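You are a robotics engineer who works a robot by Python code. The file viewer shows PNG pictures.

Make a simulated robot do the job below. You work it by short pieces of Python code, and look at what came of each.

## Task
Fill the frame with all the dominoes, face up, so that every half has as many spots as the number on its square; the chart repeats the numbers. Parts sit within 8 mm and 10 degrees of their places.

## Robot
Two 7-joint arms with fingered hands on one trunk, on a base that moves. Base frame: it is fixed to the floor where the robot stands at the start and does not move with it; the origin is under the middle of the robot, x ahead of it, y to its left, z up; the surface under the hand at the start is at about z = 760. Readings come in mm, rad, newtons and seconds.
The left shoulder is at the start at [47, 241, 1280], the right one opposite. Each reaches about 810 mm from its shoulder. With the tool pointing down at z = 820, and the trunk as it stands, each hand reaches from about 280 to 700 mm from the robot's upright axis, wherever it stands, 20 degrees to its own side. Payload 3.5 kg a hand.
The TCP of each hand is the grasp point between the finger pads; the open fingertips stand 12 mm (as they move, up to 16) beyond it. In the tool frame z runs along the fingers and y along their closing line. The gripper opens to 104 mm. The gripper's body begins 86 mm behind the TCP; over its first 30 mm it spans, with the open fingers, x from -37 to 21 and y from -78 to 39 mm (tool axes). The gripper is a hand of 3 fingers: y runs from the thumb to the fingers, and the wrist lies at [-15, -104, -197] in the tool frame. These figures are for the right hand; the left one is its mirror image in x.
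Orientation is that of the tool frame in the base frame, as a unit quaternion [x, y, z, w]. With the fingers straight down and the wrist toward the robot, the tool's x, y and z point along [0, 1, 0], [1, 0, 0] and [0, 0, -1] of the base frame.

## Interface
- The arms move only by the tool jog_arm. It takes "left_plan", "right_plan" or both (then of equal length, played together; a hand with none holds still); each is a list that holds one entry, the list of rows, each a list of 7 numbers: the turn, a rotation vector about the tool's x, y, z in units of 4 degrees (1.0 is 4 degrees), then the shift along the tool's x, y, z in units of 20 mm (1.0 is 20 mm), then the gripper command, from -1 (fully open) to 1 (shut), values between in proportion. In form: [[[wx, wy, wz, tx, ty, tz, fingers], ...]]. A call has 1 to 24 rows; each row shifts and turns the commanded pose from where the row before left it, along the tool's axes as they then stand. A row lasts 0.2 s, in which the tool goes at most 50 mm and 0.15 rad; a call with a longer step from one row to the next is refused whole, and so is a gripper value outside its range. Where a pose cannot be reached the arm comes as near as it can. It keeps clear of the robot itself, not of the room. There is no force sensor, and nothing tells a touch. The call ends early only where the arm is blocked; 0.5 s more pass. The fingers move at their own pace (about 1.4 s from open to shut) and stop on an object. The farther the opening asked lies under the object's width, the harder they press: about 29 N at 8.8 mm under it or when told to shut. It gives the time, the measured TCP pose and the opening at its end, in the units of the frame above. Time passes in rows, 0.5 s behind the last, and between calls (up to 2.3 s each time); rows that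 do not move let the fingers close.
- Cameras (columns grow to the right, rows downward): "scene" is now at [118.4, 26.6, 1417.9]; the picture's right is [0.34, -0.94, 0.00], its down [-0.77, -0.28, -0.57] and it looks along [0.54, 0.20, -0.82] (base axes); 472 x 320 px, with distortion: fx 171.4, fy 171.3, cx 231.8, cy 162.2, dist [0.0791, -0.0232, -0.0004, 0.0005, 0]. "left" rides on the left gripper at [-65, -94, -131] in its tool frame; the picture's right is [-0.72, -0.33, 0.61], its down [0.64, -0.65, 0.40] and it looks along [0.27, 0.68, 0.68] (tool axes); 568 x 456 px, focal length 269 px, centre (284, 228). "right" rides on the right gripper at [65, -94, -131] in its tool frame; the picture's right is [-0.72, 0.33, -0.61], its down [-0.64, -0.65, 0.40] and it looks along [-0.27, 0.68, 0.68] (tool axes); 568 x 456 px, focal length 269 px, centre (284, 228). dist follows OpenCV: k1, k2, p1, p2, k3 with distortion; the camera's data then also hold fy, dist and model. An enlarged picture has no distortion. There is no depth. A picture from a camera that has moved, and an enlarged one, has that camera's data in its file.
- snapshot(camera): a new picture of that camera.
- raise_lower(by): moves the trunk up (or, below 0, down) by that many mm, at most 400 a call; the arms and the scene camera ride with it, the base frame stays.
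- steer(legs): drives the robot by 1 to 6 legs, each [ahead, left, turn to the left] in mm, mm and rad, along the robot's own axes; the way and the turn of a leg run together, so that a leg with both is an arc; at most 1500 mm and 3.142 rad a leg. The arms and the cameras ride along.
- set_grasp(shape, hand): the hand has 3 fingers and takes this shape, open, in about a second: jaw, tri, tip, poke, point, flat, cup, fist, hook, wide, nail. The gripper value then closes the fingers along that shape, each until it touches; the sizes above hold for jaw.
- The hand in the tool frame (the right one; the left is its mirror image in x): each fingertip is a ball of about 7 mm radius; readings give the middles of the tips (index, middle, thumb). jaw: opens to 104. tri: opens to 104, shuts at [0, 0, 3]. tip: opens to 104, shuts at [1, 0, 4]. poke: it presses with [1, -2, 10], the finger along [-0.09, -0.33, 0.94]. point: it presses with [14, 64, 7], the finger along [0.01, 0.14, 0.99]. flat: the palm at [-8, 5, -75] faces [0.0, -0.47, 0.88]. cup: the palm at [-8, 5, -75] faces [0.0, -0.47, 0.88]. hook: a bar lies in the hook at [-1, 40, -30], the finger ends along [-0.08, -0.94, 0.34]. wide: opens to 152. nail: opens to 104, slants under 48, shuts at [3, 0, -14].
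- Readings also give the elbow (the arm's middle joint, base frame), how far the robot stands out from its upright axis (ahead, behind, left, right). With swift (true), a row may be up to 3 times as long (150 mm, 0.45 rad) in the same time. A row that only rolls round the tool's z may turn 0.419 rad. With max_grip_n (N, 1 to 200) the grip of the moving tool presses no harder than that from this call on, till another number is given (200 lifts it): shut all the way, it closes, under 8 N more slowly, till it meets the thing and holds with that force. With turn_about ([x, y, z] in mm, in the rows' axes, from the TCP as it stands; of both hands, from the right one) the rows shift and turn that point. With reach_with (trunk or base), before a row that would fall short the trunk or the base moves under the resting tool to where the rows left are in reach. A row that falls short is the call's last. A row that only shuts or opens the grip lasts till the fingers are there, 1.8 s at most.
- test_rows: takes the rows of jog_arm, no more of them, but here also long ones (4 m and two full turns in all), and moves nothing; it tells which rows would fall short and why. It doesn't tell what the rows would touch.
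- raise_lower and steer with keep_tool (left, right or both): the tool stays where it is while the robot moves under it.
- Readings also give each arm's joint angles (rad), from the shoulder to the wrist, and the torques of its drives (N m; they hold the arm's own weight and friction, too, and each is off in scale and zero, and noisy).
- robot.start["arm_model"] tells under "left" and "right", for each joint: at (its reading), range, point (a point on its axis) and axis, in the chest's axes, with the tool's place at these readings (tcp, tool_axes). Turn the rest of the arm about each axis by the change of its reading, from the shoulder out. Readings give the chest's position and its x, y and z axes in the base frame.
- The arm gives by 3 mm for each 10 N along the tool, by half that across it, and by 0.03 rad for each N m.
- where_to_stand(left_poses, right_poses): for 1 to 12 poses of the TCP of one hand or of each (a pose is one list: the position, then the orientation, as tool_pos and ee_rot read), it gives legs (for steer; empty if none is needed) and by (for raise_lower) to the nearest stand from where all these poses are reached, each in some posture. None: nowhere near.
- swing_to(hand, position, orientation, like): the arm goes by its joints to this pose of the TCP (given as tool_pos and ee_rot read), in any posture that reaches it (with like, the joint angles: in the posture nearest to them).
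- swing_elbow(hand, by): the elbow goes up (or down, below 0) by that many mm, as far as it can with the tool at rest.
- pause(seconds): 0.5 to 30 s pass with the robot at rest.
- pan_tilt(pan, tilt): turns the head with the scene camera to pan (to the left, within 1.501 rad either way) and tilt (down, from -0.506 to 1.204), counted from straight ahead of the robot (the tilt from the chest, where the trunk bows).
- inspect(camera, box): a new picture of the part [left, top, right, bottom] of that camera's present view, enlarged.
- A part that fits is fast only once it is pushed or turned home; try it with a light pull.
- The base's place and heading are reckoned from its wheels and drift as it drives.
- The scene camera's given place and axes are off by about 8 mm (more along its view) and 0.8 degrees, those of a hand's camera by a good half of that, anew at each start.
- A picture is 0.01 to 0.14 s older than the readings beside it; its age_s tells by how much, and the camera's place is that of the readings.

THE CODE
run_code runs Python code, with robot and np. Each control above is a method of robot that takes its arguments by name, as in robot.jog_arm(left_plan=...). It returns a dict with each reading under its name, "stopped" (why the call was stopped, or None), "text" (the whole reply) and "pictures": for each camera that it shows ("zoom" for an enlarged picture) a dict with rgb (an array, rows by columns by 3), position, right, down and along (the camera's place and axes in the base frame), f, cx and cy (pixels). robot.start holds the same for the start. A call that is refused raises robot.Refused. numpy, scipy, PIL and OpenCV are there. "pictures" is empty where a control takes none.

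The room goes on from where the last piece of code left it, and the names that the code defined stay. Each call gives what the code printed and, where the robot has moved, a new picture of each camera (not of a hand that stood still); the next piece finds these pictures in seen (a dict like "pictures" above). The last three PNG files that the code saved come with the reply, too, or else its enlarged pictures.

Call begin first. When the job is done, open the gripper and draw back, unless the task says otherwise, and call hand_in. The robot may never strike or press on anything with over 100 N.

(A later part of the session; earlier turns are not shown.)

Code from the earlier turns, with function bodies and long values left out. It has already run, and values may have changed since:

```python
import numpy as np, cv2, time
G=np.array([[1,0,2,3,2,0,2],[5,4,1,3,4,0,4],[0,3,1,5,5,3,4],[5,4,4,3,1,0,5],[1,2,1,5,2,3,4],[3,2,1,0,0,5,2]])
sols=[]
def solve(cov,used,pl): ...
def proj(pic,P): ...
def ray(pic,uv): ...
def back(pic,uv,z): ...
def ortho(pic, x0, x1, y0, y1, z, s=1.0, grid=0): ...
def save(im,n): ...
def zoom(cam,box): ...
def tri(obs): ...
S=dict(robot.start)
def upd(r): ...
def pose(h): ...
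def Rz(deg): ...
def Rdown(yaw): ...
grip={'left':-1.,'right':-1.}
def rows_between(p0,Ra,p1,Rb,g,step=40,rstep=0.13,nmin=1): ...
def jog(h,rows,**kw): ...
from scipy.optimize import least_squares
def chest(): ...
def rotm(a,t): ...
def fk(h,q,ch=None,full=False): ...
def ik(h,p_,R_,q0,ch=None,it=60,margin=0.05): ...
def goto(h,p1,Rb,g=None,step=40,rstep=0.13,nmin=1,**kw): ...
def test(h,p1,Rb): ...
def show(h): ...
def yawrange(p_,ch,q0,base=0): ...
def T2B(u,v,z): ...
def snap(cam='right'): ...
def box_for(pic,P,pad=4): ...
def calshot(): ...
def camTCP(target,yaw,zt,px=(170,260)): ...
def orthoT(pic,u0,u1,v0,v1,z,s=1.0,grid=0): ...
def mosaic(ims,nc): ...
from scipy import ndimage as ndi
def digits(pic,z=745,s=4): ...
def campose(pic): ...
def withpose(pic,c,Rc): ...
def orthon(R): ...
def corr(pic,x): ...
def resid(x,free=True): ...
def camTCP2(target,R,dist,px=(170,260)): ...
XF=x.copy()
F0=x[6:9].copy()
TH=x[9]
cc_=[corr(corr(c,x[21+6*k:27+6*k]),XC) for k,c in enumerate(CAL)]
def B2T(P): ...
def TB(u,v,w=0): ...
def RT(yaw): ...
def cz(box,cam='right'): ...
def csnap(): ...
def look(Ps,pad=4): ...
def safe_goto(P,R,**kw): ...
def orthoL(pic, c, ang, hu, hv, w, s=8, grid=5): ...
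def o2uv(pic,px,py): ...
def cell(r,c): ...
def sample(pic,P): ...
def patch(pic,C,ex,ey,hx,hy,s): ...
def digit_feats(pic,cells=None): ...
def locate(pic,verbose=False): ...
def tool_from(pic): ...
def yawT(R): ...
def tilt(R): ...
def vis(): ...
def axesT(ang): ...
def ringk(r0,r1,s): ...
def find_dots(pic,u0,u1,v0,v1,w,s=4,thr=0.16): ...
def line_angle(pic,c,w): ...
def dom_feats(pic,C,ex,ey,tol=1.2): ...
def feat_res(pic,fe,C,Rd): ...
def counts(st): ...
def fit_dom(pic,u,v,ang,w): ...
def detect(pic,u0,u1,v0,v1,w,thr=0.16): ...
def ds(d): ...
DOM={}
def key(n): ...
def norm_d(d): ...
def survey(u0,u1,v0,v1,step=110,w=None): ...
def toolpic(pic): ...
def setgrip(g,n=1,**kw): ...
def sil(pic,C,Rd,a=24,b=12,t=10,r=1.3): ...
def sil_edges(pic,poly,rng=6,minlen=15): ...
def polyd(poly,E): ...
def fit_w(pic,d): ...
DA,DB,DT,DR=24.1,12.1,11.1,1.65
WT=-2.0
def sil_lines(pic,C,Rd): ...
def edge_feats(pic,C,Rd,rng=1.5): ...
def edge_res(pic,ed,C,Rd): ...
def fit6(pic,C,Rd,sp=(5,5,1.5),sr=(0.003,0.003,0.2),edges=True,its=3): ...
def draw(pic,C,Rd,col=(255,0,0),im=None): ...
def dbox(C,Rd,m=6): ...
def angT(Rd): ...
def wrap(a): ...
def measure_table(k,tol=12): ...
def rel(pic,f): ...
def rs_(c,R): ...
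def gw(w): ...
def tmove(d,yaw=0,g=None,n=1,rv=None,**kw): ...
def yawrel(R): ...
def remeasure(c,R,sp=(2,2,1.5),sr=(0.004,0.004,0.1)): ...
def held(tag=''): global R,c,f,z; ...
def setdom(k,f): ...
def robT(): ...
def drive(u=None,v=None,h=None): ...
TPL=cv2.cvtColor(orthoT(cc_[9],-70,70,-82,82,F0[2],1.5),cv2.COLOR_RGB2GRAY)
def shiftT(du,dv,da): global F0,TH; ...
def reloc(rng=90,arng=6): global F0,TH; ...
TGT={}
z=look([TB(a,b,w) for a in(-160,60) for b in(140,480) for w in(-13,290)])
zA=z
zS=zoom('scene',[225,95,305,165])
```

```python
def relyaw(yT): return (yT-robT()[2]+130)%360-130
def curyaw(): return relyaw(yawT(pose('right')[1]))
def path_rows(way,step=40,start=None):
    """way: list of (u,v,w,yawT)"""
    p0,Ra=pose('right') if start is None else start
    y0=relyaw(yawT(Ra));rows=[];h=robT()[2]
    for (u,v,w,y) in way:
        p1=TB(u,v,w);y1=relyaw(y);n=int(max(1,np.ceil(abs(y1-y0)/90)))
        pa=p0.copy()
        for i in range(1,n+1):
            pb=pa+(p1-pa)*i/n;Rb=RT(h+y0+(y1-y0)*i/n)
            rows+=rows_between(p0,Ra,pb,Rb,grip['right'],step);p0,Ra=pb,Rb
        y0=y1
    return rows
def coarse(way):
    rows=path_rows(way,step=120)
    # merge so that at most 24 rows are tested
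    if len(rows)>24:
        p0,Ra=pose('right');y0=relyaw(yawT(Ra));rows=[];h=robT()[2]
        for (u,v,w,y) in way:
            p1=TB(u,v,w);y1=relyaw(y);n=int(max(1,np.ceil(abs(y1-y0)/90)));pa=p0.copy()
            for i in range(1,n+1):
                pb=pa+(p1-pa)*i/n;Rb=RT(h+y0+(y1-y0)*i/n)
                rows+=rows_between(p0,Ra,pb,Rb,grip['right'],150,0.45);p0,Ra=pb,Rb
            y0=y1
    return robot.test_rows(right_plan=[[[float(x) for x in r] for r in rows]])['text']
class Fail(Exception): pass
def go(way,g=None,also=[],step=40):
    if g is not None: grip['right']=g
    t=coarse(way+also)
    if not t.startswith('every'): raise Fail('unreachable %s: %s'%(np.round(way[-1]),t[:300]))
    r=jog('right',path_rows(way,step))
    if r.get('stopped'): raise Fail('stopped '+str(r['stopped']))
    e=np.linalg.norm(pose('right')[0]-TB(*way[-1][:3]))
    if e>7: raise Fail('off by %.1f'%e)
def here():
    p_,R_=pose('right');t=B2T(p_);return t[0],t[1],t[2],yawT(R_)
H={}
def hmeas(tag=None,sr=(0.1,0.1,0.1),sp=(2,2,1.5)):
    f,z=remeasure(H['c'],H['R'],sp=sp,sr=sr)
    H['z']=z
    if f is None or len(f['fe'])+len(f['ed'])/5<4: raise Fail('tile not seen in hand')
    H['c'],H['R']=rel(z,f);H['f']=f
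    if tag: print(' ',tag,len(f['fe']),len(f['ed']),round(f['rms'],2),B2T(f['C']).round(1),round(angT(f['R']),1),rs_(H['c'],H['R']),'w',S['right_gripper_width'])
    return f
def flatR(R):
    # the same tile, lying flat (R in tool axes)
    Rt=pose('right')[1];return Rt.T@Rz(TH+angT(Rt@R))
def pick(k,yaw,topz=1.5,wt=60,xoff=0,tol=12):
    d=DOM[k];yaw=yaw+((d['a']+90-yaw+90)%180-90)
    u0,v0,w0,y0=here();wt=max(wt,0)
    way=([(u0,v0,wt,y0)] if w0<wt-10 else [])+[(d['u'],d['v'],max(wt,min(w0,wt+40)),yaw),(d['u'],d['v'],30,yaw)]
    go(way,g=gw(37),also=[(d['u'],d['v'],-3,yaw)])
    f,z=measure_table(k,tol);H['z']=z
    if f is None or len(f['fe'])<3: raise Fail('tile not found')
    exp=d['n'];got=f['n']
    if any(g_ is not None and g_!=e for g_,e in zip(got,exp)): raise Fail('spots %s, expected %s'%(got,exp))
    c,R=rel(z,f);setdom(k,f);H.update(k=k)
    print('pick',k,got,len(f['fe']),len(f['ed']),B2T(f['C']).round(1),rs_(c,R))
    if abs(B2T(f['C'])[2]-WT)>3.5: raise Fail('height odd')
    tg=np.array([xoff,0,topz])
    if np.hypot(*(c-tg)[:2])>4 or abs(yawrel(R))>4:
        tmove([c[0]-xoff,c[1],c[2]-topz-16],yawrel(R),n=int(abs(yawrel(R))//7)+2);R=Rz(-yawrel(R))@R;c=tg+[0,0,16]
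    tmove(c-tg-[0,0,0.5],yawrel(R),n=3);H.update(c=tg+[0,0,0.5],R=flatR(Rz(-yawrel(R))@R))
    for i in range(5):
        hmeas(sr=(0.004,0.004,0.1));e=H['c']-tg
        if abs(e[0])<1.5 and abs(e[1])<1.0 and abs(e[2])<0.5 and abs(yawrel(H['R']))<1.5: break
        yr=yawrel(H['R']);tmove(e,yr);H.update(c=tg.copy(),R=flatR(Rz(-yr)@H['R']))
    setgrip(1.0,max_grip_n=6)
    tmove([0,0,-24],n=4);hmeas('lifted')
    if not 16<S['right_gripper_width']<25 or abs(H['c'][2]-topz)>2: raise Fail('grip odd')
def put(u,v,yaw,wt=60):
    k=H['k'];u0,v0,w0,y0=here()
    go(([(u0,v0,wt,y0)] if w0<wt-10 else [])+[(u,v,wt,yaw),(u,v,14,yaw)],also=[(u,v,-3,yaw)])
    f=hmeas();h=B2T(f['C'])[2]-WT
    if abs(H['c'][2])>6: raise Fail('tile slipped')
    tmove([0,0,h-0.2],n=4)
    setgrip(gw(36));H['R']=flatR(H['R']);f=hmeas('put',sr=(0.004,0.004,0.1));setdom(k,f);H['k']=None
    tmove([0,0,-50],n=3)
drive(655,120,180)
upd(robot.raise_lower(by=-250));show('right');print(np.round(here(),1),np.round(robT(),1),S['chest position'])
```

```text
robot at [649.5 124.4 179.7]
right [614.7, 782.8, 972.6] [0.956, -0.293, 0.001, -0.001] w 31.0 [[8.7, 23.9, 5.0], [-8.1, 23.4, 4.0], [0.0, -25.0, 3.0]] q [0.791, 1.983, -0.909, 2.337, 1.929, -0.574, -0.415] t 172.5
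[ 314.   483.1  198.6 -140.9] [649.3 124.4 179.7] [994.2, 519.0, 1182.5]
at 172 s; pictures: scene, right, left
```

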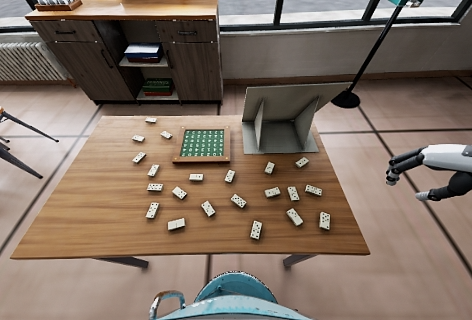

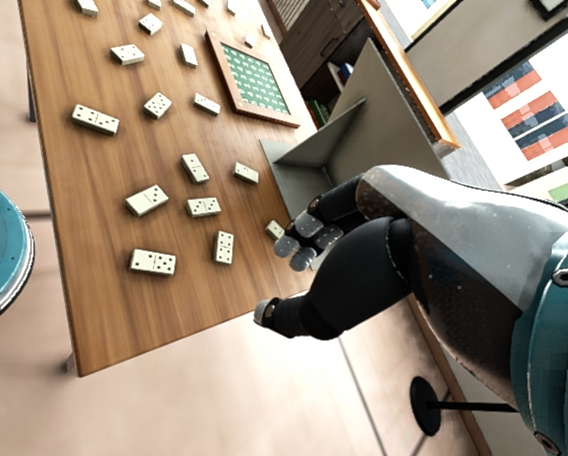

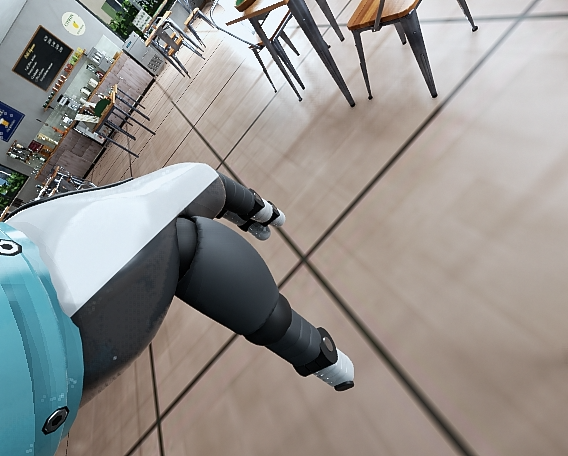

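```python
reloc(rng=40)
go([(250,330,150,240)])
reloc(rng=20,arng=1)
for k in DOM:
    d=DOM[k]
    if d['u']<90: continue
    s=csnap();uv=proj(s,TB(d['u'],d['v'],WT))
    if not(15<uv[0]<550 and 15<uv[1]<440): print(k,'out of view');continue
    f,z=measure_table(k,10)
    if f and len(f['fe'])>=4:
        t=B2T(f['C']);print(k,f['n'],len(f['fe']),len(f['ed']),t.round(1),round(angT(f['R']),1),'was',round(d['u'],1),round(d['v'],1),round(d['a'],1))
    else: print(k,'not fitted')
zS=zoom('scene',[120,105,345,250]);save(orthoT(zS,-220,420,-500,520,F0[2]+WT,1,50),'o1.png')
```

```text
reloc [0.77 0.   5.33 1.33] 33 [458.1 232.7 774. ] 16.74 robot [644.  123.3 179.7]
reloc [ 0.52  0.   -2.67 -2.67] 28 [456.  229.6 774. ] 16.76 robot [647.  125.4 179.7]
(0, 1) (1, 0) 6 7 [160.4 -19.2  -6.1] 86.9 was 164.1 -11.4 87.0
(1, 3) (3, 1) 9 11 [160.8 109.8  -2.2] -20.9 was 162.1 112.7 -21.0
(0, 2) (2, 0) 7 50 [127.  261.   -1.5] -25.8 was 128.2 264.0 -25.9
(1, 1) (1, 1) 7 60 [103.3 387.4  -1. ] -55.1 was 104.3 391.0 -55.2
(0, 4) (4, 0) 9 73 [224.2 -66.   -2.7] 53.2 was 225.4 -63.0 53.2
(2, 2) (2, 2) 9 76 [283.1  39.1  -2. ] 36.0 was 284.4 41.4 35.9
(3, 5) (5, 3) 13 77 [257.4 137.8  -3.2] 50.8 was 259.2 141.5 50.8
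(1, 2) (2, 1) 8 32 [227.1 257.4  -1.5] 105.6 was 228.7 260.2 105.4
(3, 3) (3, 3) 11 93 [232.4 326.5  -2.1] 4.4 was 234.4 329.6 4.3
(2, 3) (3, 2) 10 24 [ 123.5 -193.4  -10.4] 168.8 was 130.7 -174.1 169.1
(4, 5) (5, 4) 14 14 [ 200.1 -158.    -4.6] -93.5 was 202.2 -150.0 -93.4
(2, 4) (4, 2) 11 53 [ 284.1 -140.7   -2.6] 172.2 was 284.9 -136.1 172.3
(0, 0) (0, 0) 5 31 [329.4 -60.9  -5.4] 105.0 was 331 -54 105
(3, 4) (4, 3) 12 61 [349.6 189.6  -1.8] -19.1 was 349 193 -19
(2, 5) (5, 2) 12 94 [322.4 401.   -1.5] 158.9 was 322 405 158
(0, 3) (3, 0) 8 66 [311.  313.1  -1.9] -152.4 was 311 317 -152
(4, 4) (4, 4) 13 75 [220.8 396.8  -1.5] 66.5 was 220 401 68
at 174 s; pictures: scene, right, o1.png
```

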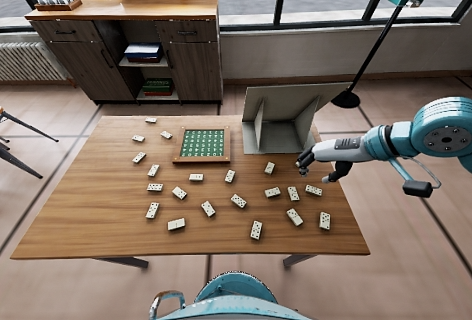

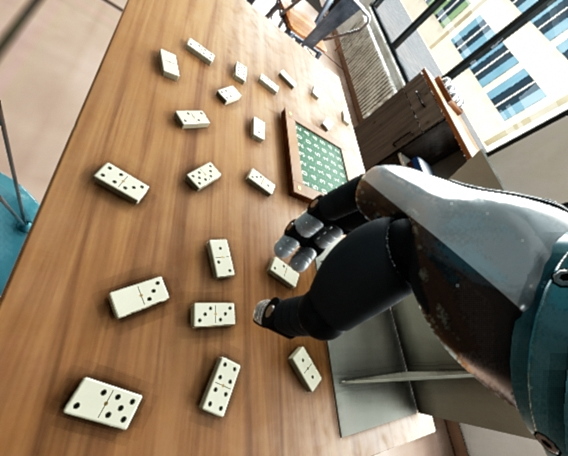

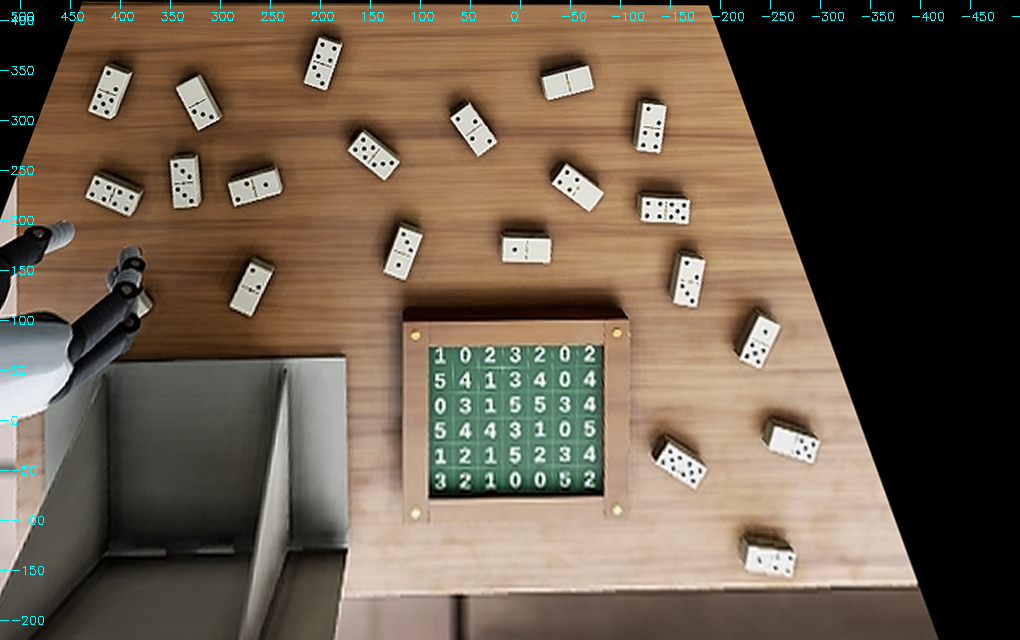

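```python
shiftT(-1.2,-3.2,0)
def blobs(pic,s=1.5):
    im=orthoT(pic,-200,385,-500,470,F0[2]+WT,s).astype(float)
    w=(im[...,2]>0.8*im[...,0])&(im[...,1]>150)&(im[...,2]<im[...,1]+6)
    w=ndi.binary_opening(ndi.binary_fill_holes(ndi.binary_closing(w,iterations=2)),iterations=3);L,n=ndi.label(w);out=[]
    for i,sl in enumerate(ndi.find_objects(L)):
        m=L[sl]==i+1;a=m.sum()/s/s
        if 950<a<1450:
            cy,cx=ndi.center_of_mass(m);out.append((385-(cy+sl[0].start)/s,470-(cx+sl[1].start)/s))
    return np.array(out)
def known(): return np.array([[d['u'],d['v']] for k,d in DOM.items() if k!=H.get('k')])
def match(B,K,tol):
    D=np.linalg.norm(B[:,None]-K[None],axis=2);j=D.argmin(1);m=D.min(1)<tol;return B[m],K[j[m]]
B,K=match(blobs(zS),known(),25);print(len(B))
U=proj(zS,np.array([TB(*b,WT) for b in B]));Pk=np.array([TB(*k,WT) for k in K])
so=least_squares(lambda e:np.r_[(proj(corr(zS,e),Pk)-U).ravel()/0.7,e/np.array([8,8,12,.014,.014,.014])],np.zeros(6),loss='soft_l1',x_scale=[1,1,1,.002,.002,.002]);XS=so.x;print(XS.round(3),np.abs(so.fun).max())
def sreloc(verbose=True):
    s=corr(snap('scene'),XS);z=corr(zoom('scene',box_for(s,[TB(a,b,WT) for a in(-170,370) for b in(-480,440)],2)),XS)
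    B=blobs(z);K=known();best=(0,)
    if len(B)<4: raise Fail('few blobs')
    for da in np.arange(-3,3.1,1):
        Kr=K@Rz(da)[:2,:2].T
        for d in (B[:,None]-Kr[None]).reshape(-1,2):
            if np.hypot(*d)>60: continue
            n=(np.linalg.norm((B-d)[:,None]-Kr[None],axis=2).min(1)<8).sum()
            if n>best[0]: best=(n,da,d)
    if best[0]<max(4,len(B)*0.6): raise Fail('no match %s of %d'%(best,len(B)))
    y=np.r_[best[2],best[1]]
    for it in range(2):
        Kt=K@Rz(y[2])[:2,:2].T+y[:2];D=np.linalg.norm(B[:,None]-Kt[None],axis=2);j=D.argmin(1);m=D.min(1)<9
        so=least_squares(lambda y:(K[j[m]]@Rz(y[2])[:2,:2].T+y[:2]-B[m]).ravel(),y,loss='soft_l1');y=so.x
    shiftT(*y)
    if verbose: print('  sreloc',m.sum(),'of',len(B),y.round(1),'rms',np.sqrt(np.mean(so.fun**2)).round(1),'robot',np.round(robT(),1))
sreloc()
pick((2,5),180+68)
save(draw(H['z'],H['f']['C'],H['f']['R']),'o1.png')
```

```text
18
[-3.061 -8.964  5.494 -0.006 -0.007  0.007] 1.7268057523053977
  sreloc 18 of 19 [-0.4 -0.4  0. ] rms 0.6 robot [648.6 128.9 179.7]
pick (2, 5) (5, 2) 11 45 [323.3 404.9  -1. ] rel [ 4.03  0.58 29.83] yaw -1.10 tilt [-0.08  0.16]
  lifted 7 19 0.13 [320.2 399.9  22.5] 158.5 rel [ 0.66 -0.26  0.66] yaw 0.33 tilt [1.67 1.18] w 18.0
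at 182 s; pictures: scene, right, o1.png
```

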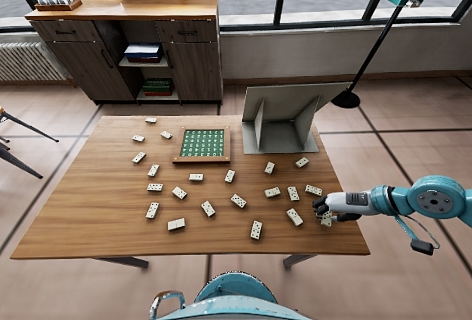

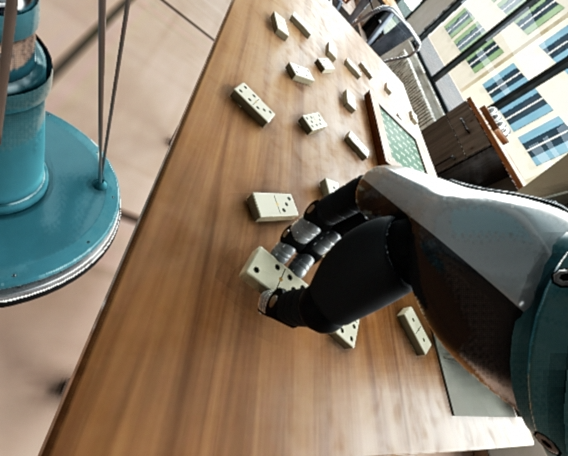

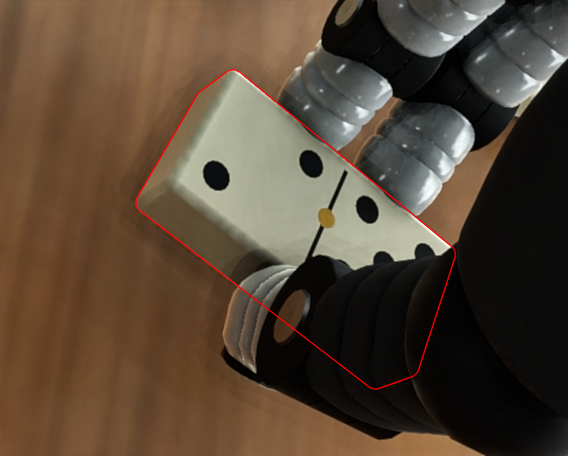

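```python
s=corr(snap('scene'),XS);s['dist']=None
print(B2T(back(s,np.array([[45,175],[30,125],[5,130]],float),0)).round())
def carry(u,v,yaw=180,ry=-190):
    u0,v0,w0,y0=here();ru,rv,rh=robT()
    go([(u0,v0,65,y0)])
    # travelling pose
    P=np.array([ru,rv])+(Rz(rh)@[400,-210,0])[:2]
    go([(P[0],P[1],65,rh+20)])
    drive(650,v+ry,180 if abs(wrap(rh-180))>3 else None);sreloc()
    put(u,v,yaw)
carry(30,-392)
```

```text
[[ -325. -1574.  -774.]
 [ -990. -2159.  -774.]
 [ -914. -2385.  -774.]]
robot at [ 655.6 -582.1  179.8]
Traceback (most recent call last):
  File "code44", line 11, in <module>
    carry(30,-392)
    ~~~~~^^^^^^^^^
  File "code44", line 9, in carry
    drive(650,v+ry,180 if abs(wrap(rh-180))>3 else None);sreloc()
                                                         ~~~~~~^^
  File "code43", line 20, in sreloc
    if len(B)<4: raise Fail('few blobs')
                 ^^^^^^^^^^^^^^^^^^^^^^^
Fail: few blobs
at 188 s; pictures: scene, right, left, 425_zoom.png
```

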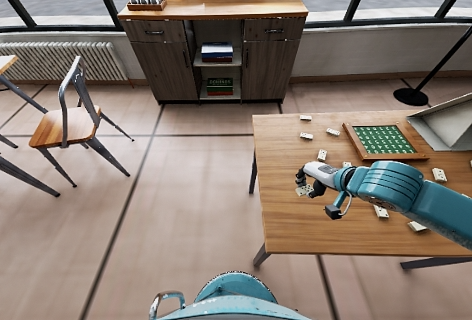

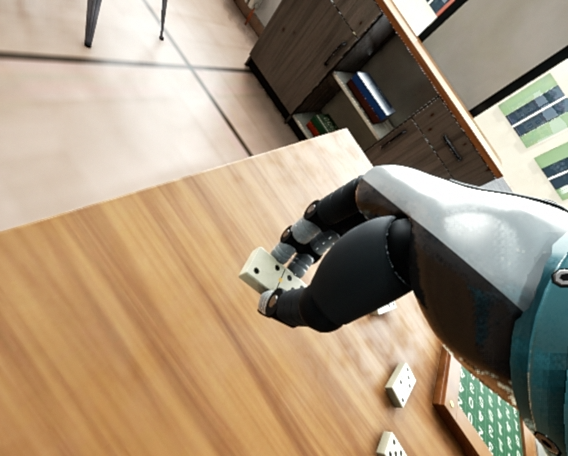

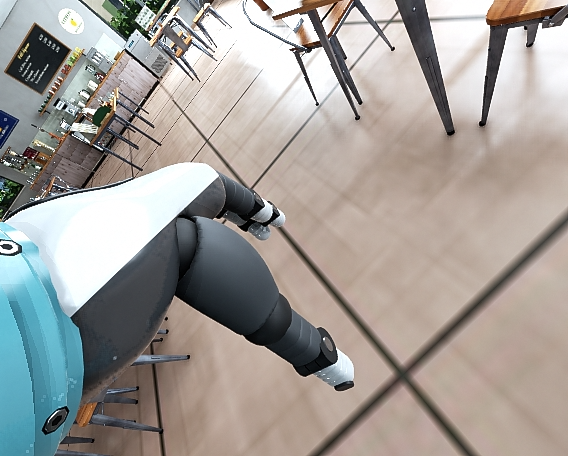

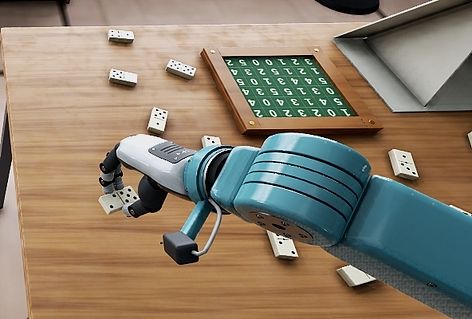

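```python
def slook(Ps,pad=2):
    s=corr(snap('scene'),XS);return corr(zoom('scene',box_for(s,Ps,pad)),XS)
def reloc(rng=50,arng=3,lk=None):
    global F0,TH
    lk=lk or slook
    z=lk([TB(a,b) for a in(-75-rng,75+rng) for b in(-87-rng,87+rng)]);best=(-1,)
    T0=TH
    for da in np.arange(-arng,arng+.1,0.25):
        TH=T0+da;im=cv2.cvtColor(orthoT(z,-70-rng,70+rng,-82-rng,82+rng,F0[2],1.5),cv2.COLOR_RGB2GRAY)
        m=cv2.matchTemplate(im,TPL,cv2.TM_CCOEFF_NORMED);i,j=np.unravel_index(m.argmax(),m.shape)
        if m.max()>best[0]: best=(m.max(),da,rng-i/1.5,rng-j/1.5)
    TH=T0
    if best[0]<0.42: print('reloc failed',np.round(best,2));return False
    TH=T0+best[1];shiftT(best[2],best[3],0)
    print('  reloc',np.round(best,2),'robot',np.round(robT(),1));return True
reloc()
put(30,-392,180)
save(draw(H['z'],H['f']['C'],H['f']['R']),'o1.png')
```

```text
reloc [ 0.74  0.   -0.67 16.  ] robot [ 656.3 -598.1  179.8]
  put 3 12 0.02 [  32.4 -393.2   -1.9] 90.6 rel [-0.15 -1.02 -0.32] yaw -0.53 tilt [-0.12  0.23] w 37.0
at 195 s; pictures: scene, right, o1.png
```

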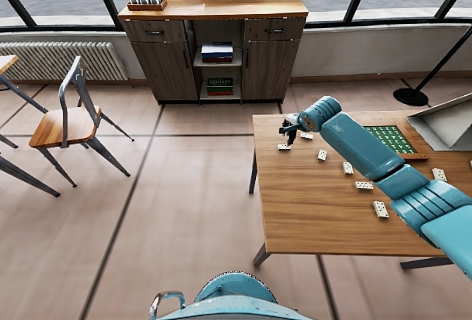

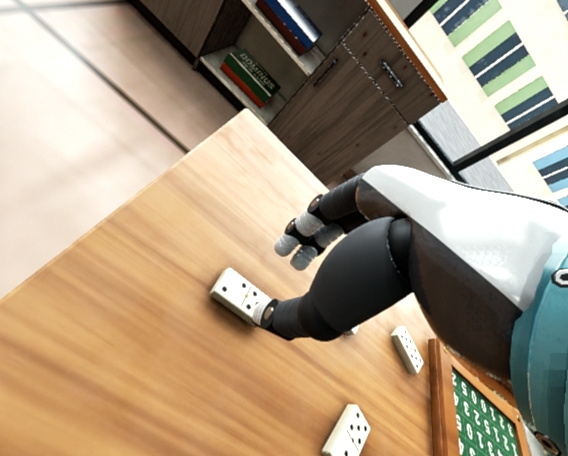

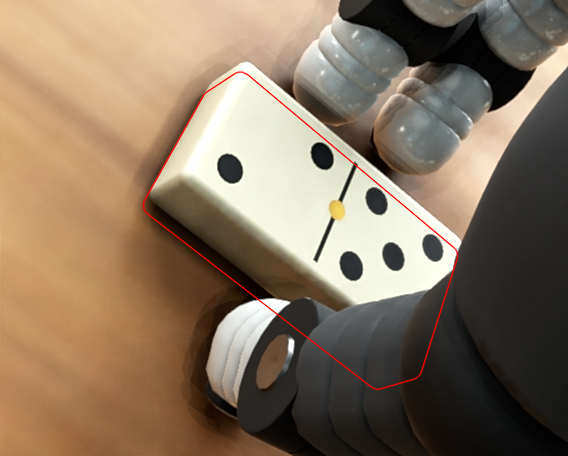

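```python
def init_dot(pic,C,Rd,tol=6,atol=12):
    s=5;im,ok,X,Y=patch(pic,C,Rd[:,0],Rd[:,1],tol+4,tol+4,s)
    R_,G_,B_=im[...,0],im[...,1],im[...,2];yel=(R_-B_)/(R_+B_+60)
    white=((B_>0.62*R_)&(R_>90)&(G_>90)).astype(np.float32);f=lambda a,k:cv2.filter2D(np.ascontiguousarray(a),-1,k)
    sc=(f(yel,ringk(0,1.0,s))-f(yel,ringk(2.2,3.2,s)))*(f(white,ringk(2.2,3.6,s))>0.6)*(f(R_,ringk(0,1.0,s))>60)*(np.hypot(X,Y)<tol)
    if sc.max()<0.06: return C,Rd
    i,j=np.unravel_index(sc.argmax(),sc.shape);C=C+X[i,j]*Rd[:,0]+Y[i,j]*Rd[:,1]
    a=np.radians(np.arange(-atol,atol+.1,1.0))[:,None];r=np.r_[-np.arange(2.2,7,.25),np.arange(2.2,7,.25)][None]
    im,ok=sample(pic,C+(-r*np.sin(a))[...,None]*Rd[:,0]+(r*np.cos(a))[...,None]*Rd[:,1])
    v=ndi.gaussian_filter1d(im[...,1].mean(1),1.5,mode='nearest')
    return C,Rd@Rz(np.degrees(a[np.argmin(v),0]))
def score(f): return -1 if f is None else len(f['fe'])+len(f['ed'])/6
def remeasure(c,R,sp=(2,2,1.5),sr=(0.004,0.004,0.1)):
    s=csnap();p_,R_=tool_from(s);C=p_+R_@c;Rd=R_@R
    z=cz(box_for(s,dbox(C,Rd,6)));C1,R1=init_dot(z,C,Rd);f=fit6(z,C1,R1,sp,sr,its=4)
    if score(f)<9:
        f2=fit6(z,C,Rd,sp,sr,its=4)
        if score(f2)>score(f): f=f2
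    return f,z
def travel(u,v,h=180,yrel=20):
    u0,v0,w0,y0=here();ru,rv,rh=robT()
    if w0<60: go([(u0,v0,65,y0)])
    P=np.array([ru,rv])+(Rz(rh)@[380,-230,0])[:2]
    go([(P[0],P[1],65,rh+yrel)])
    drive(u,v,h if abs(wrap(rh-h))>3 else None)
    if not reloc(): sreloc()
def carry(u,v,yaw=180,ry=-190):
    travel(650,v+ry);hmeas('arrived');put(u,v,yaw)
travel(650,110);pick((0,3),180+118);carry(88,-330)
travel(650,170);pick((4,4),180-22);carry(88,-392)
```

```text
robot at [657.4 114.5 179.4]
  reloc [  0.91   0.     4.67 -12.67] robot [652.7 127.2 179.4]
pick (0, 3) (None, 0) 5 51 [311.  314.1  -1.1] rel [-1.22  0.59 31.64] yaw 0.35 tilt [-0.13 -0.09]
  lifted 4 25 0.19 [310.8 315.9  22.3] -150.3 rel [ 0.57 -0.74  1.38] yaw -2.28 tilt [0.79 1.37] w 19.2
robot at [ 648.1 -508.9  179.4]
  reloc [ 0.77  0.25 -2.   13.33] robot [ 647.9 -525.1  179.2]
  arrived 3 8 0.15 [ 275.6 -287.3   64.8] 112.5 rel [ 0.61 -1.26  1.  ] yaw -3.42 tilt [ 1.34 -1.39] w 19.5
Traceback (most recent call last):
  File "code46", line 29, in <module>
    travel(650,110);pick((0,3),180+118);carry(88,-330)
                                        ~~~~~^^^^^^^^^
  File "code46", line 28, in carry
    travel(650,v+ry);hmeas('arrived');put(u,v,yaw)
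                                      ~~~^^^^^^^^^
  File "code41", line 75, in put
    f=hmeas();h=B2T(f['C'])[2]-WT
  File "code41", line 42, in hmeas
    if f is None or len(f['fe'])+len(f['ed'])/5<4: raise Fail('tile not seen in hand')
                                                   ^^^^^^^^^^^^^^^^^^^^^^^^^^^^^^^^^^^
Fail: tile not seen in hand
at 220 s; pictures: scene, right, left, 469_zoom.png, 471_zoom.png, 475_zoom.png
```

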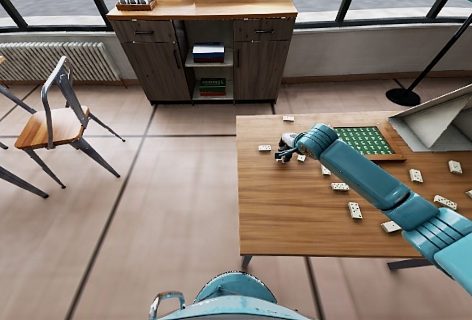

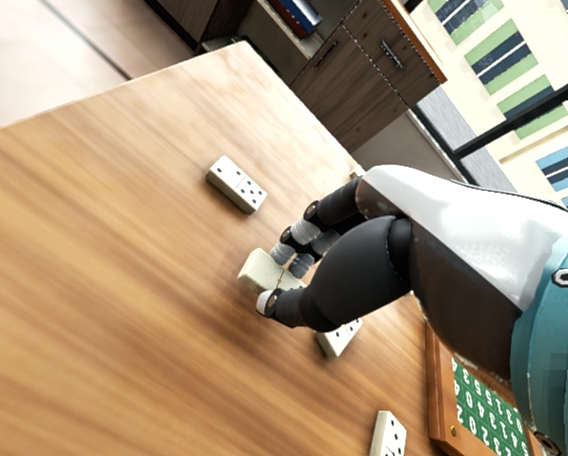

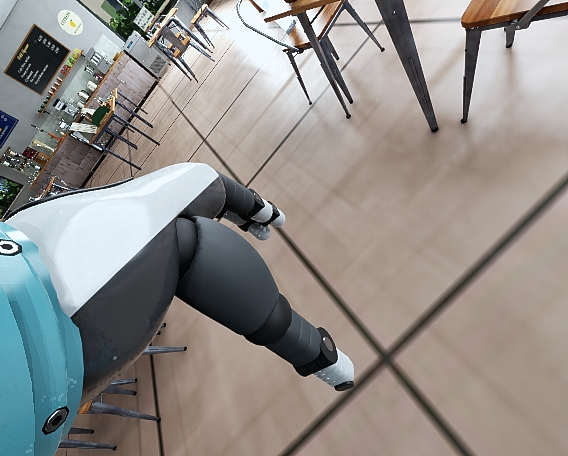

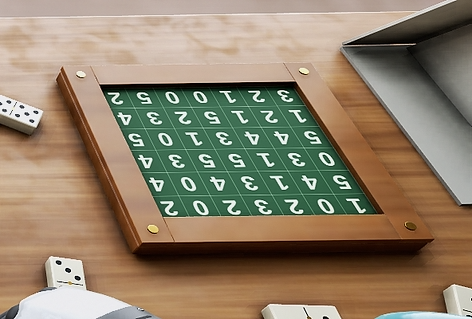

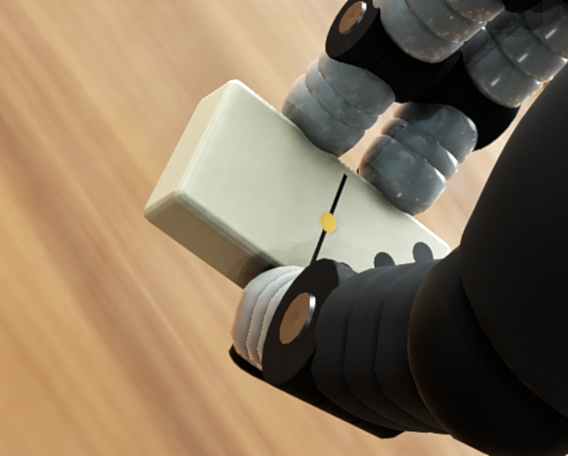

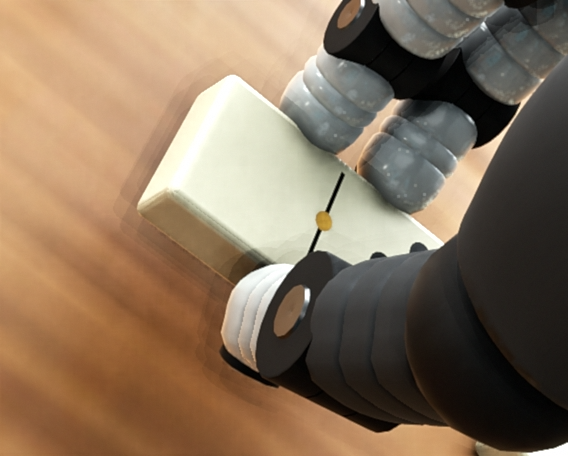

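```python
def edge_feats(pic,C,Rd,rng=1.5):
    sl=sil_lines(pic,C,Rd);ts=np.arange(-rng-0.8,rng+0.81,0.05)
    p_=np.array([s[0] for s in sl]);e=np.array([s[1] for s in sl]);n=np.array([s[2] for s in sl])
    im=0;ok=True
    for o in(-0.4,0,0.4):
        a,b=sample(pic,(p_[:,None]+o*e[:,None]+(DR+ts)[None,:,None]*n[:,None])@Rd.T+C);im=im+a/3;ok=ok&b
    im=ndi.gaussian_filter1d(im,1.5,axis=1,mode='nearest');gm=np.linalg.norm(np.gradient(im,axis=1),axis=2);out=[]
    for i in range(len(sl)):
        if not ok[i].all(): continue
        gr=gm[i];pk=[j for j in range(14,len(ts)-14) if gr[j]>=gr[j-3:j+4].max() and gr[j]>2.5];best=None
        for j in pk:
            ins=im[i,j-12:j-7].mean(0);ou=im[i,j+8:j+14].mean(0)
            gi,go_=ins[1]/(ins[0]+1),ou[1]/(ou[0]+1)
            if not(0.8<gi<1.15 and 0.5<ins[2]/(ins[1]+1)<0.97 and ins[1]>45): continue
            wood=go_<0.9 and go_<gi-0.07 and ou[2]<0.92*ou[1]
            green=ou[1]>ou[0]+8 and go_>gi+0.15
            dark=ou.max()<0.45*ins[1] and ou[2]<0.9*ou[1]
            if (wood or green or dark) and (best is None or gr[j]>gr[best]): best=j
        if best is None: continue
        j=best;k=slice(j-4,j+5);t=(ts[k]*gr[k]**2).sum()/(gr[k]**2).sum()
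        out.append((p_[i],e[i],n[i],proj(pic,(p_[i]+(DR+t)*n[i])@Rd.T+C)))
    return out
def drawf(z,f):
    im=draw(z,f['C'],f['R'])
    for a in f['fe']: cv2.circle(im,tuple(int(round(x)) for x in a[1]),2,(0,255,255),-1)
    for a in f['ed']: cv2.circle(im,tuple(int(round(x)) for x in a[3]),1,(0,0,255),-1)
    return im
f=hmeas('test');save(drawf(H['z'],f),'o1.png')
put(88,-330,180);save(drawf(H['z'],H['f']),'o2.png')
```

```text
test 2 36 0.24 [  88.3 -332.4   14. ] 91.6 rel [ 0.63 -1.28  1.61] yaw -1.35 tilt [0.1  0.08] w 17.5
  put 8 56 0.12 [  92.  -327.7   -1.7] 92.9 rel [ 0.69 -1.18  3.67] yaw -2.70 tilt [0.07 0.31] w 32.9
at 225 s; pictures: scene, right, o1.png, o2.png
```

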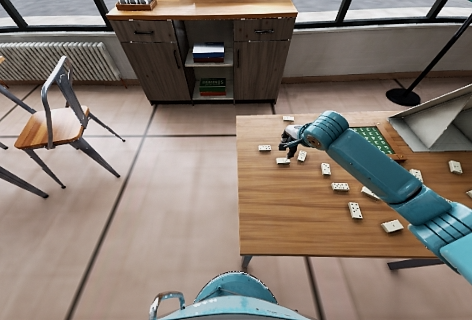

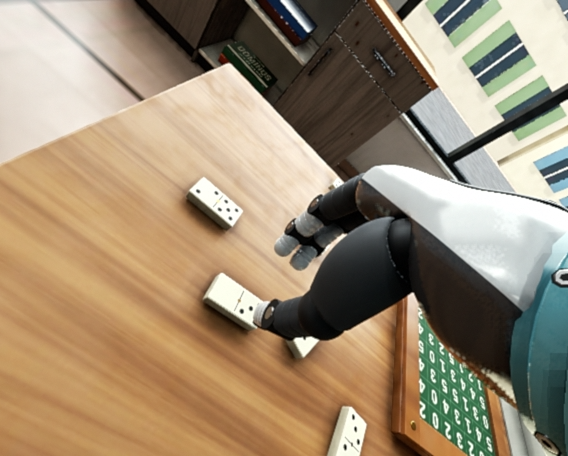

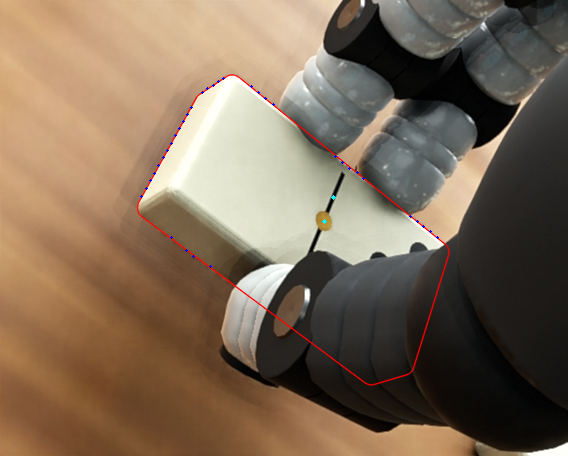

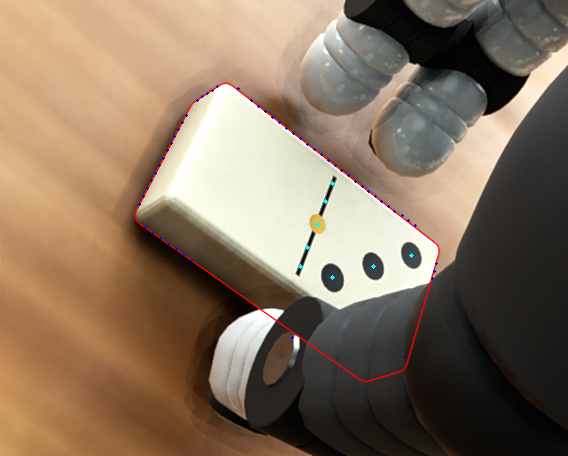

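```python
def log(tag):
    f,z=measure_table((0,3),8);c,R=rel(z,f);p_,R_=tool_from(z)
    tv=Rz(-TH)@(-R_@c)
    print(tag,'vis',tv.round(2),'read',B2T(pose('right')[0]).round(1),'cam',B2T(p_).round(1),'tilt',tilt(R_).round(2),S['robot x, y, heading'],S['chest position'],S['right_joint angles'])
tmove([0,12,0])
log('start')
for d,n in(([0,0,20],4),([0,0,0],1),([0,0,-20],4),([0,0,0],1),([0,0,20],4),([0,0,0],3),([0,0,-20],1),([0,0,10],1),([0,0,-10],1)):
    tmove(d,n=n);log(str(d))
```

```text
start vis [-13.94   0.17  53.79] read [  78.  -328.2   52.9] cam [  76.9 -327.7   53.8] tilt [-0.21 -0.09] [1225.6, -70.1, -2.859] [1175.8, -84.5, 1181.0] [0.796, 0.536, -0.766, 1.702, 0.394, -1.323, 0.733]
[0, 0, 20] vis [-14.2    0.48  33.65] read [  76.8 -328.1   32.6] cam [  77.2 -329.7   32.8] tilt [-0.17 -0.09] [1225.7, -70.1, -2.859] [1175.7, -84.5, 1180.9] [0.768, 0.527, -0.777, 1.662, 0.368, -1.267, 0.733]
[0, 0, 0] vis [-14.24   0.4   33.61] read [  76.9 -328.2   32.6] cam [  77.2 -329.7   32.9] tilt [-0.2 -0.1] [1225.7, -70.1, -2.859] [1175.7, -84.5, 1181.0] [0.768, 0.527, -0.777, 1.662, 0.368, -1.267, 0.733]
[0, 0, -20] vis [-14.39   0.64  51.7 ] read [  77.  -327.6   50.8] cam [  77.  -329.4   51. ] tilt [-0.14 -0.11] [1225.7, -70.1, -2.859] [1175.7, -84.5, 1181.0] [0.789, 0.534, -0.763, 1.7, 0.389, -1.318, 0.73]
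[0, 0, 0] vis [-14.37   0.63  52.17] read [  76.9 -327.6   51. ] cam [  76.9 -329.4   51.2] tilt [-0.14 -0.1 ] [1225.7, -70.1, -2.859] [1175.7, -84.5, 1181.0] [0.789, 0.534, -0.763, 1.7, 0.391, -1.318, 0.73]
[0, 0, 20] vis [-14.88   1.74  32.15] read [  75.1 -326.1   30.8] cam [  77.  -327.6   31.1] tilt [-0.08 -0.13] [1225.7, -70.1, -2.859] [1175.7, -84.5, 1181.0] [0.763, 0.525, -0.771, 1.656, 0.367, -1.262, 0.726]
[0, 0, 0] vis [-15.06   1.68  32.53] read [  74.9 -326.1   31.3] cam [  76.8 -327.7   31.7] tilt [-0.12 -0.15] [1225.7, -70.1, -2.859] [1175.7, -84.5, 1181.0] [0.764, 0.525, -0.77, 1.658, 0.367, -1.264, 0.728]
[0, 0, -20] vis [-14.46   2.16  53.74] read [  77.2 -325.7   52.9] cam [  77.  -326.8   51.8] tilt [-0.2  -0.05] [1225.7, -70.1, -2.859] [1175.7, -84.5, 1181.0] [0.787, 0.534, -0.754, 1.702, 0.391, -1.321, 0.723]
[0, 0, 10] vis [-15.86   1.5   44.08] read [  75.9 -328.2   42.7] cam [  75.8 -327.5   42.6] tilt [-0.13 -0.08] [1225.6, -70.1, -2.859] [1175.7, -84.5, 1181.0] [0.778, 0.525, -0.759, 1.676, 0.38, -1.295, 0.721]
[0, 0, -10] vis [-15.2    0.1   53.03] read [  76.  -328.9   51.4] cam [  76.7 -329.    52.7] tilt [-0.24 -0.21] [1225.7, -70.1, -2.859] [1175.9, -84.5, 1181.3] [0.799, 0.536, -0.775, 1.695, 0.396, -1.314, 0.737]
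at 232 s; pictures: scene, right, 512_zoom.png, 515_zoom.png, 518_zoom.png
```

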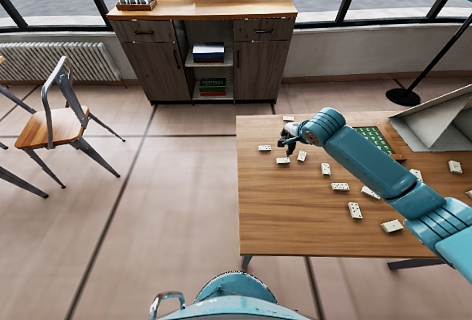

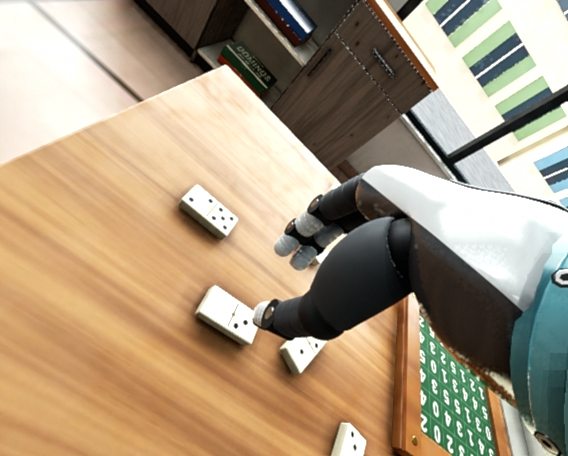

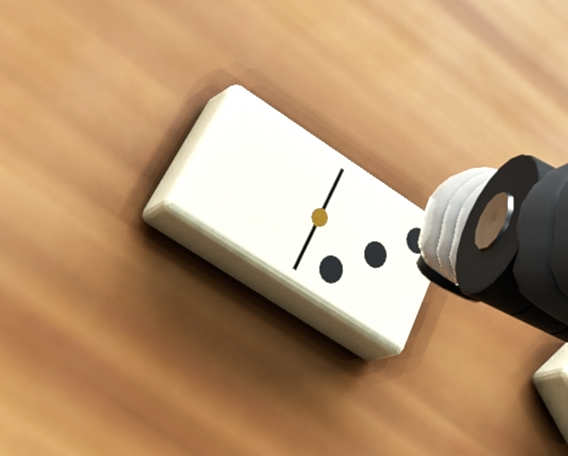

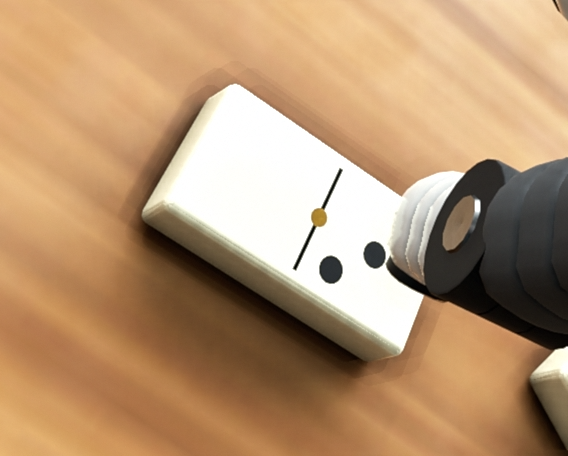

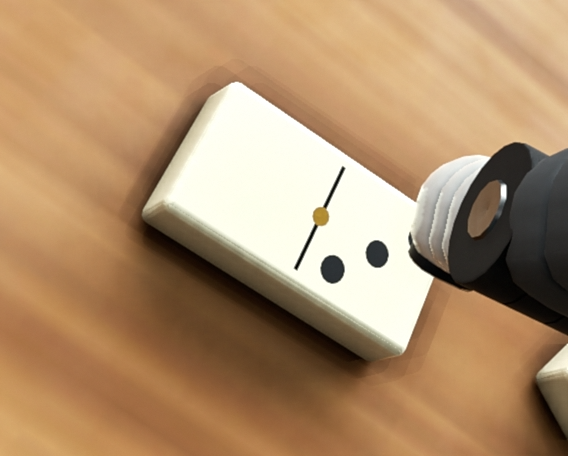

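```python
travel(650,170);pick((4,4),180-22);carry(88,-392)
travel(650,130);pick((3,3),180+94);carry(146,-330)
travel(650,180);pick((1,1),180+35);carry(146,-392)
```

```text
robot at [655.7 179.5 178.3]
  reloc [  0.9   -0.25   2.67 -14.67] robot [652.3 197.  178.5]
pick (4, 4) (4, 4) 11 72 [221.1 396.8  -2.3] rel [ 1.63 -3.5  33.72] yaw 1.82 tilt [-0.09 -0.11]
  lifted 8 45 0.15 [222.2 398.3  21.1] 69.1 rel [ 1.09 -0.47  1.46] yaw -2.72 tilt [0.94 1.16] w 17.6
robot at [ 637.2 -547.5  177.2]
  reloc [ 0.76  0.25 -2.   23.33] robot [ 636.9 -573.7  177. ]
  arrived 7 30 0.2 [ 272.2 -325.4   63. ] 109.4 rel [ 0.97 -0.24  1.77] yaw -2.69 tilt [0.97 1.05] w 17.6
  put 12 53 0.1 [  86.2 -393.8   -1.6] 93.8 rel [ 0.79 -0.36  2.01] yaw -3.62 tilt [0.14 0.29] w 37.3
robot at [ 652.5  126.2 -179. ]
  reloc [  0.92  -0.25   4.   -10.67] robot [ 648.   139.7 -178.7]
pick (3, 3) (3, None) 9 60 [234.  327.4  -1.3] rel [-0.79  1.46 29.41] yaw -0.32 tilt [0.07 0.14]
  lifted 7 48 0.25 [235.  330.7  22. ] 1.2 rel [ 0.78 -2.13  1.86] yaw 3.21 tilt [0.86 0.75] w 19.3
robot at [ 647.  -502.8 -177.9]
  reloc [ 0.77  0.   -8.67 14.  ] robot [ 655.7 -516.8 -177.9]
  arrived 7 32 0.18 [ 273.7 -301.9   62.9] -70.0 rel [ 0.58 -1.91  1.94] yaw 1.79 tilt [-0.17  1.26] w 19.8
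  put 11 54 0.1 [ 149.9 -330.8   -1.6] -91.4 rel [ 0.85 -2.11  4.66] yaw 1.31 tilt [-0.16  0.04] w 35.3
robot at [ 648.9  177.  -178.1]
  reloc [  0.89   0.     1.33 -20.  ] robot [ 647.6  197.  -178.1]
pick (1, 1) (1, 1) 7 50 [103.4 387.8  -1.8] rel [ 2.65  1.5  33.54] yaw -0.05 tilt [-0.1  -0.13]
  lifted 4 44 0.2 [105.5 387.4  22.2] -57.2 rel [-1.21 -1.56  2.79] yaw 1.99 tilt [-0.92 -0.01] w 18.9
robot at [ 641.6 -570.5 -178.9]
  reloc [ 0.74  0.   -5.33 16.  ] robot [ 647.  -586.5 -178.9]
  arrived 3 31 0.3 [ 261.9 -365.8   57.5] -71.8 rel [-1.36 -1.6   3.27] yaw 2.88 tilt [ 0.69 -0.47] w 19.1
  put 6 50 0.08 [ 147.  -390.4   -1.6] -91.6 rel [-1.63 -1.72  4.23] yaw 1.67 tilt [0.17 0.26] w 35.6
at 307 s; pictures: scene, right, left, 624_zoom.png, 628_zoom.png, 632_zoom.png
```

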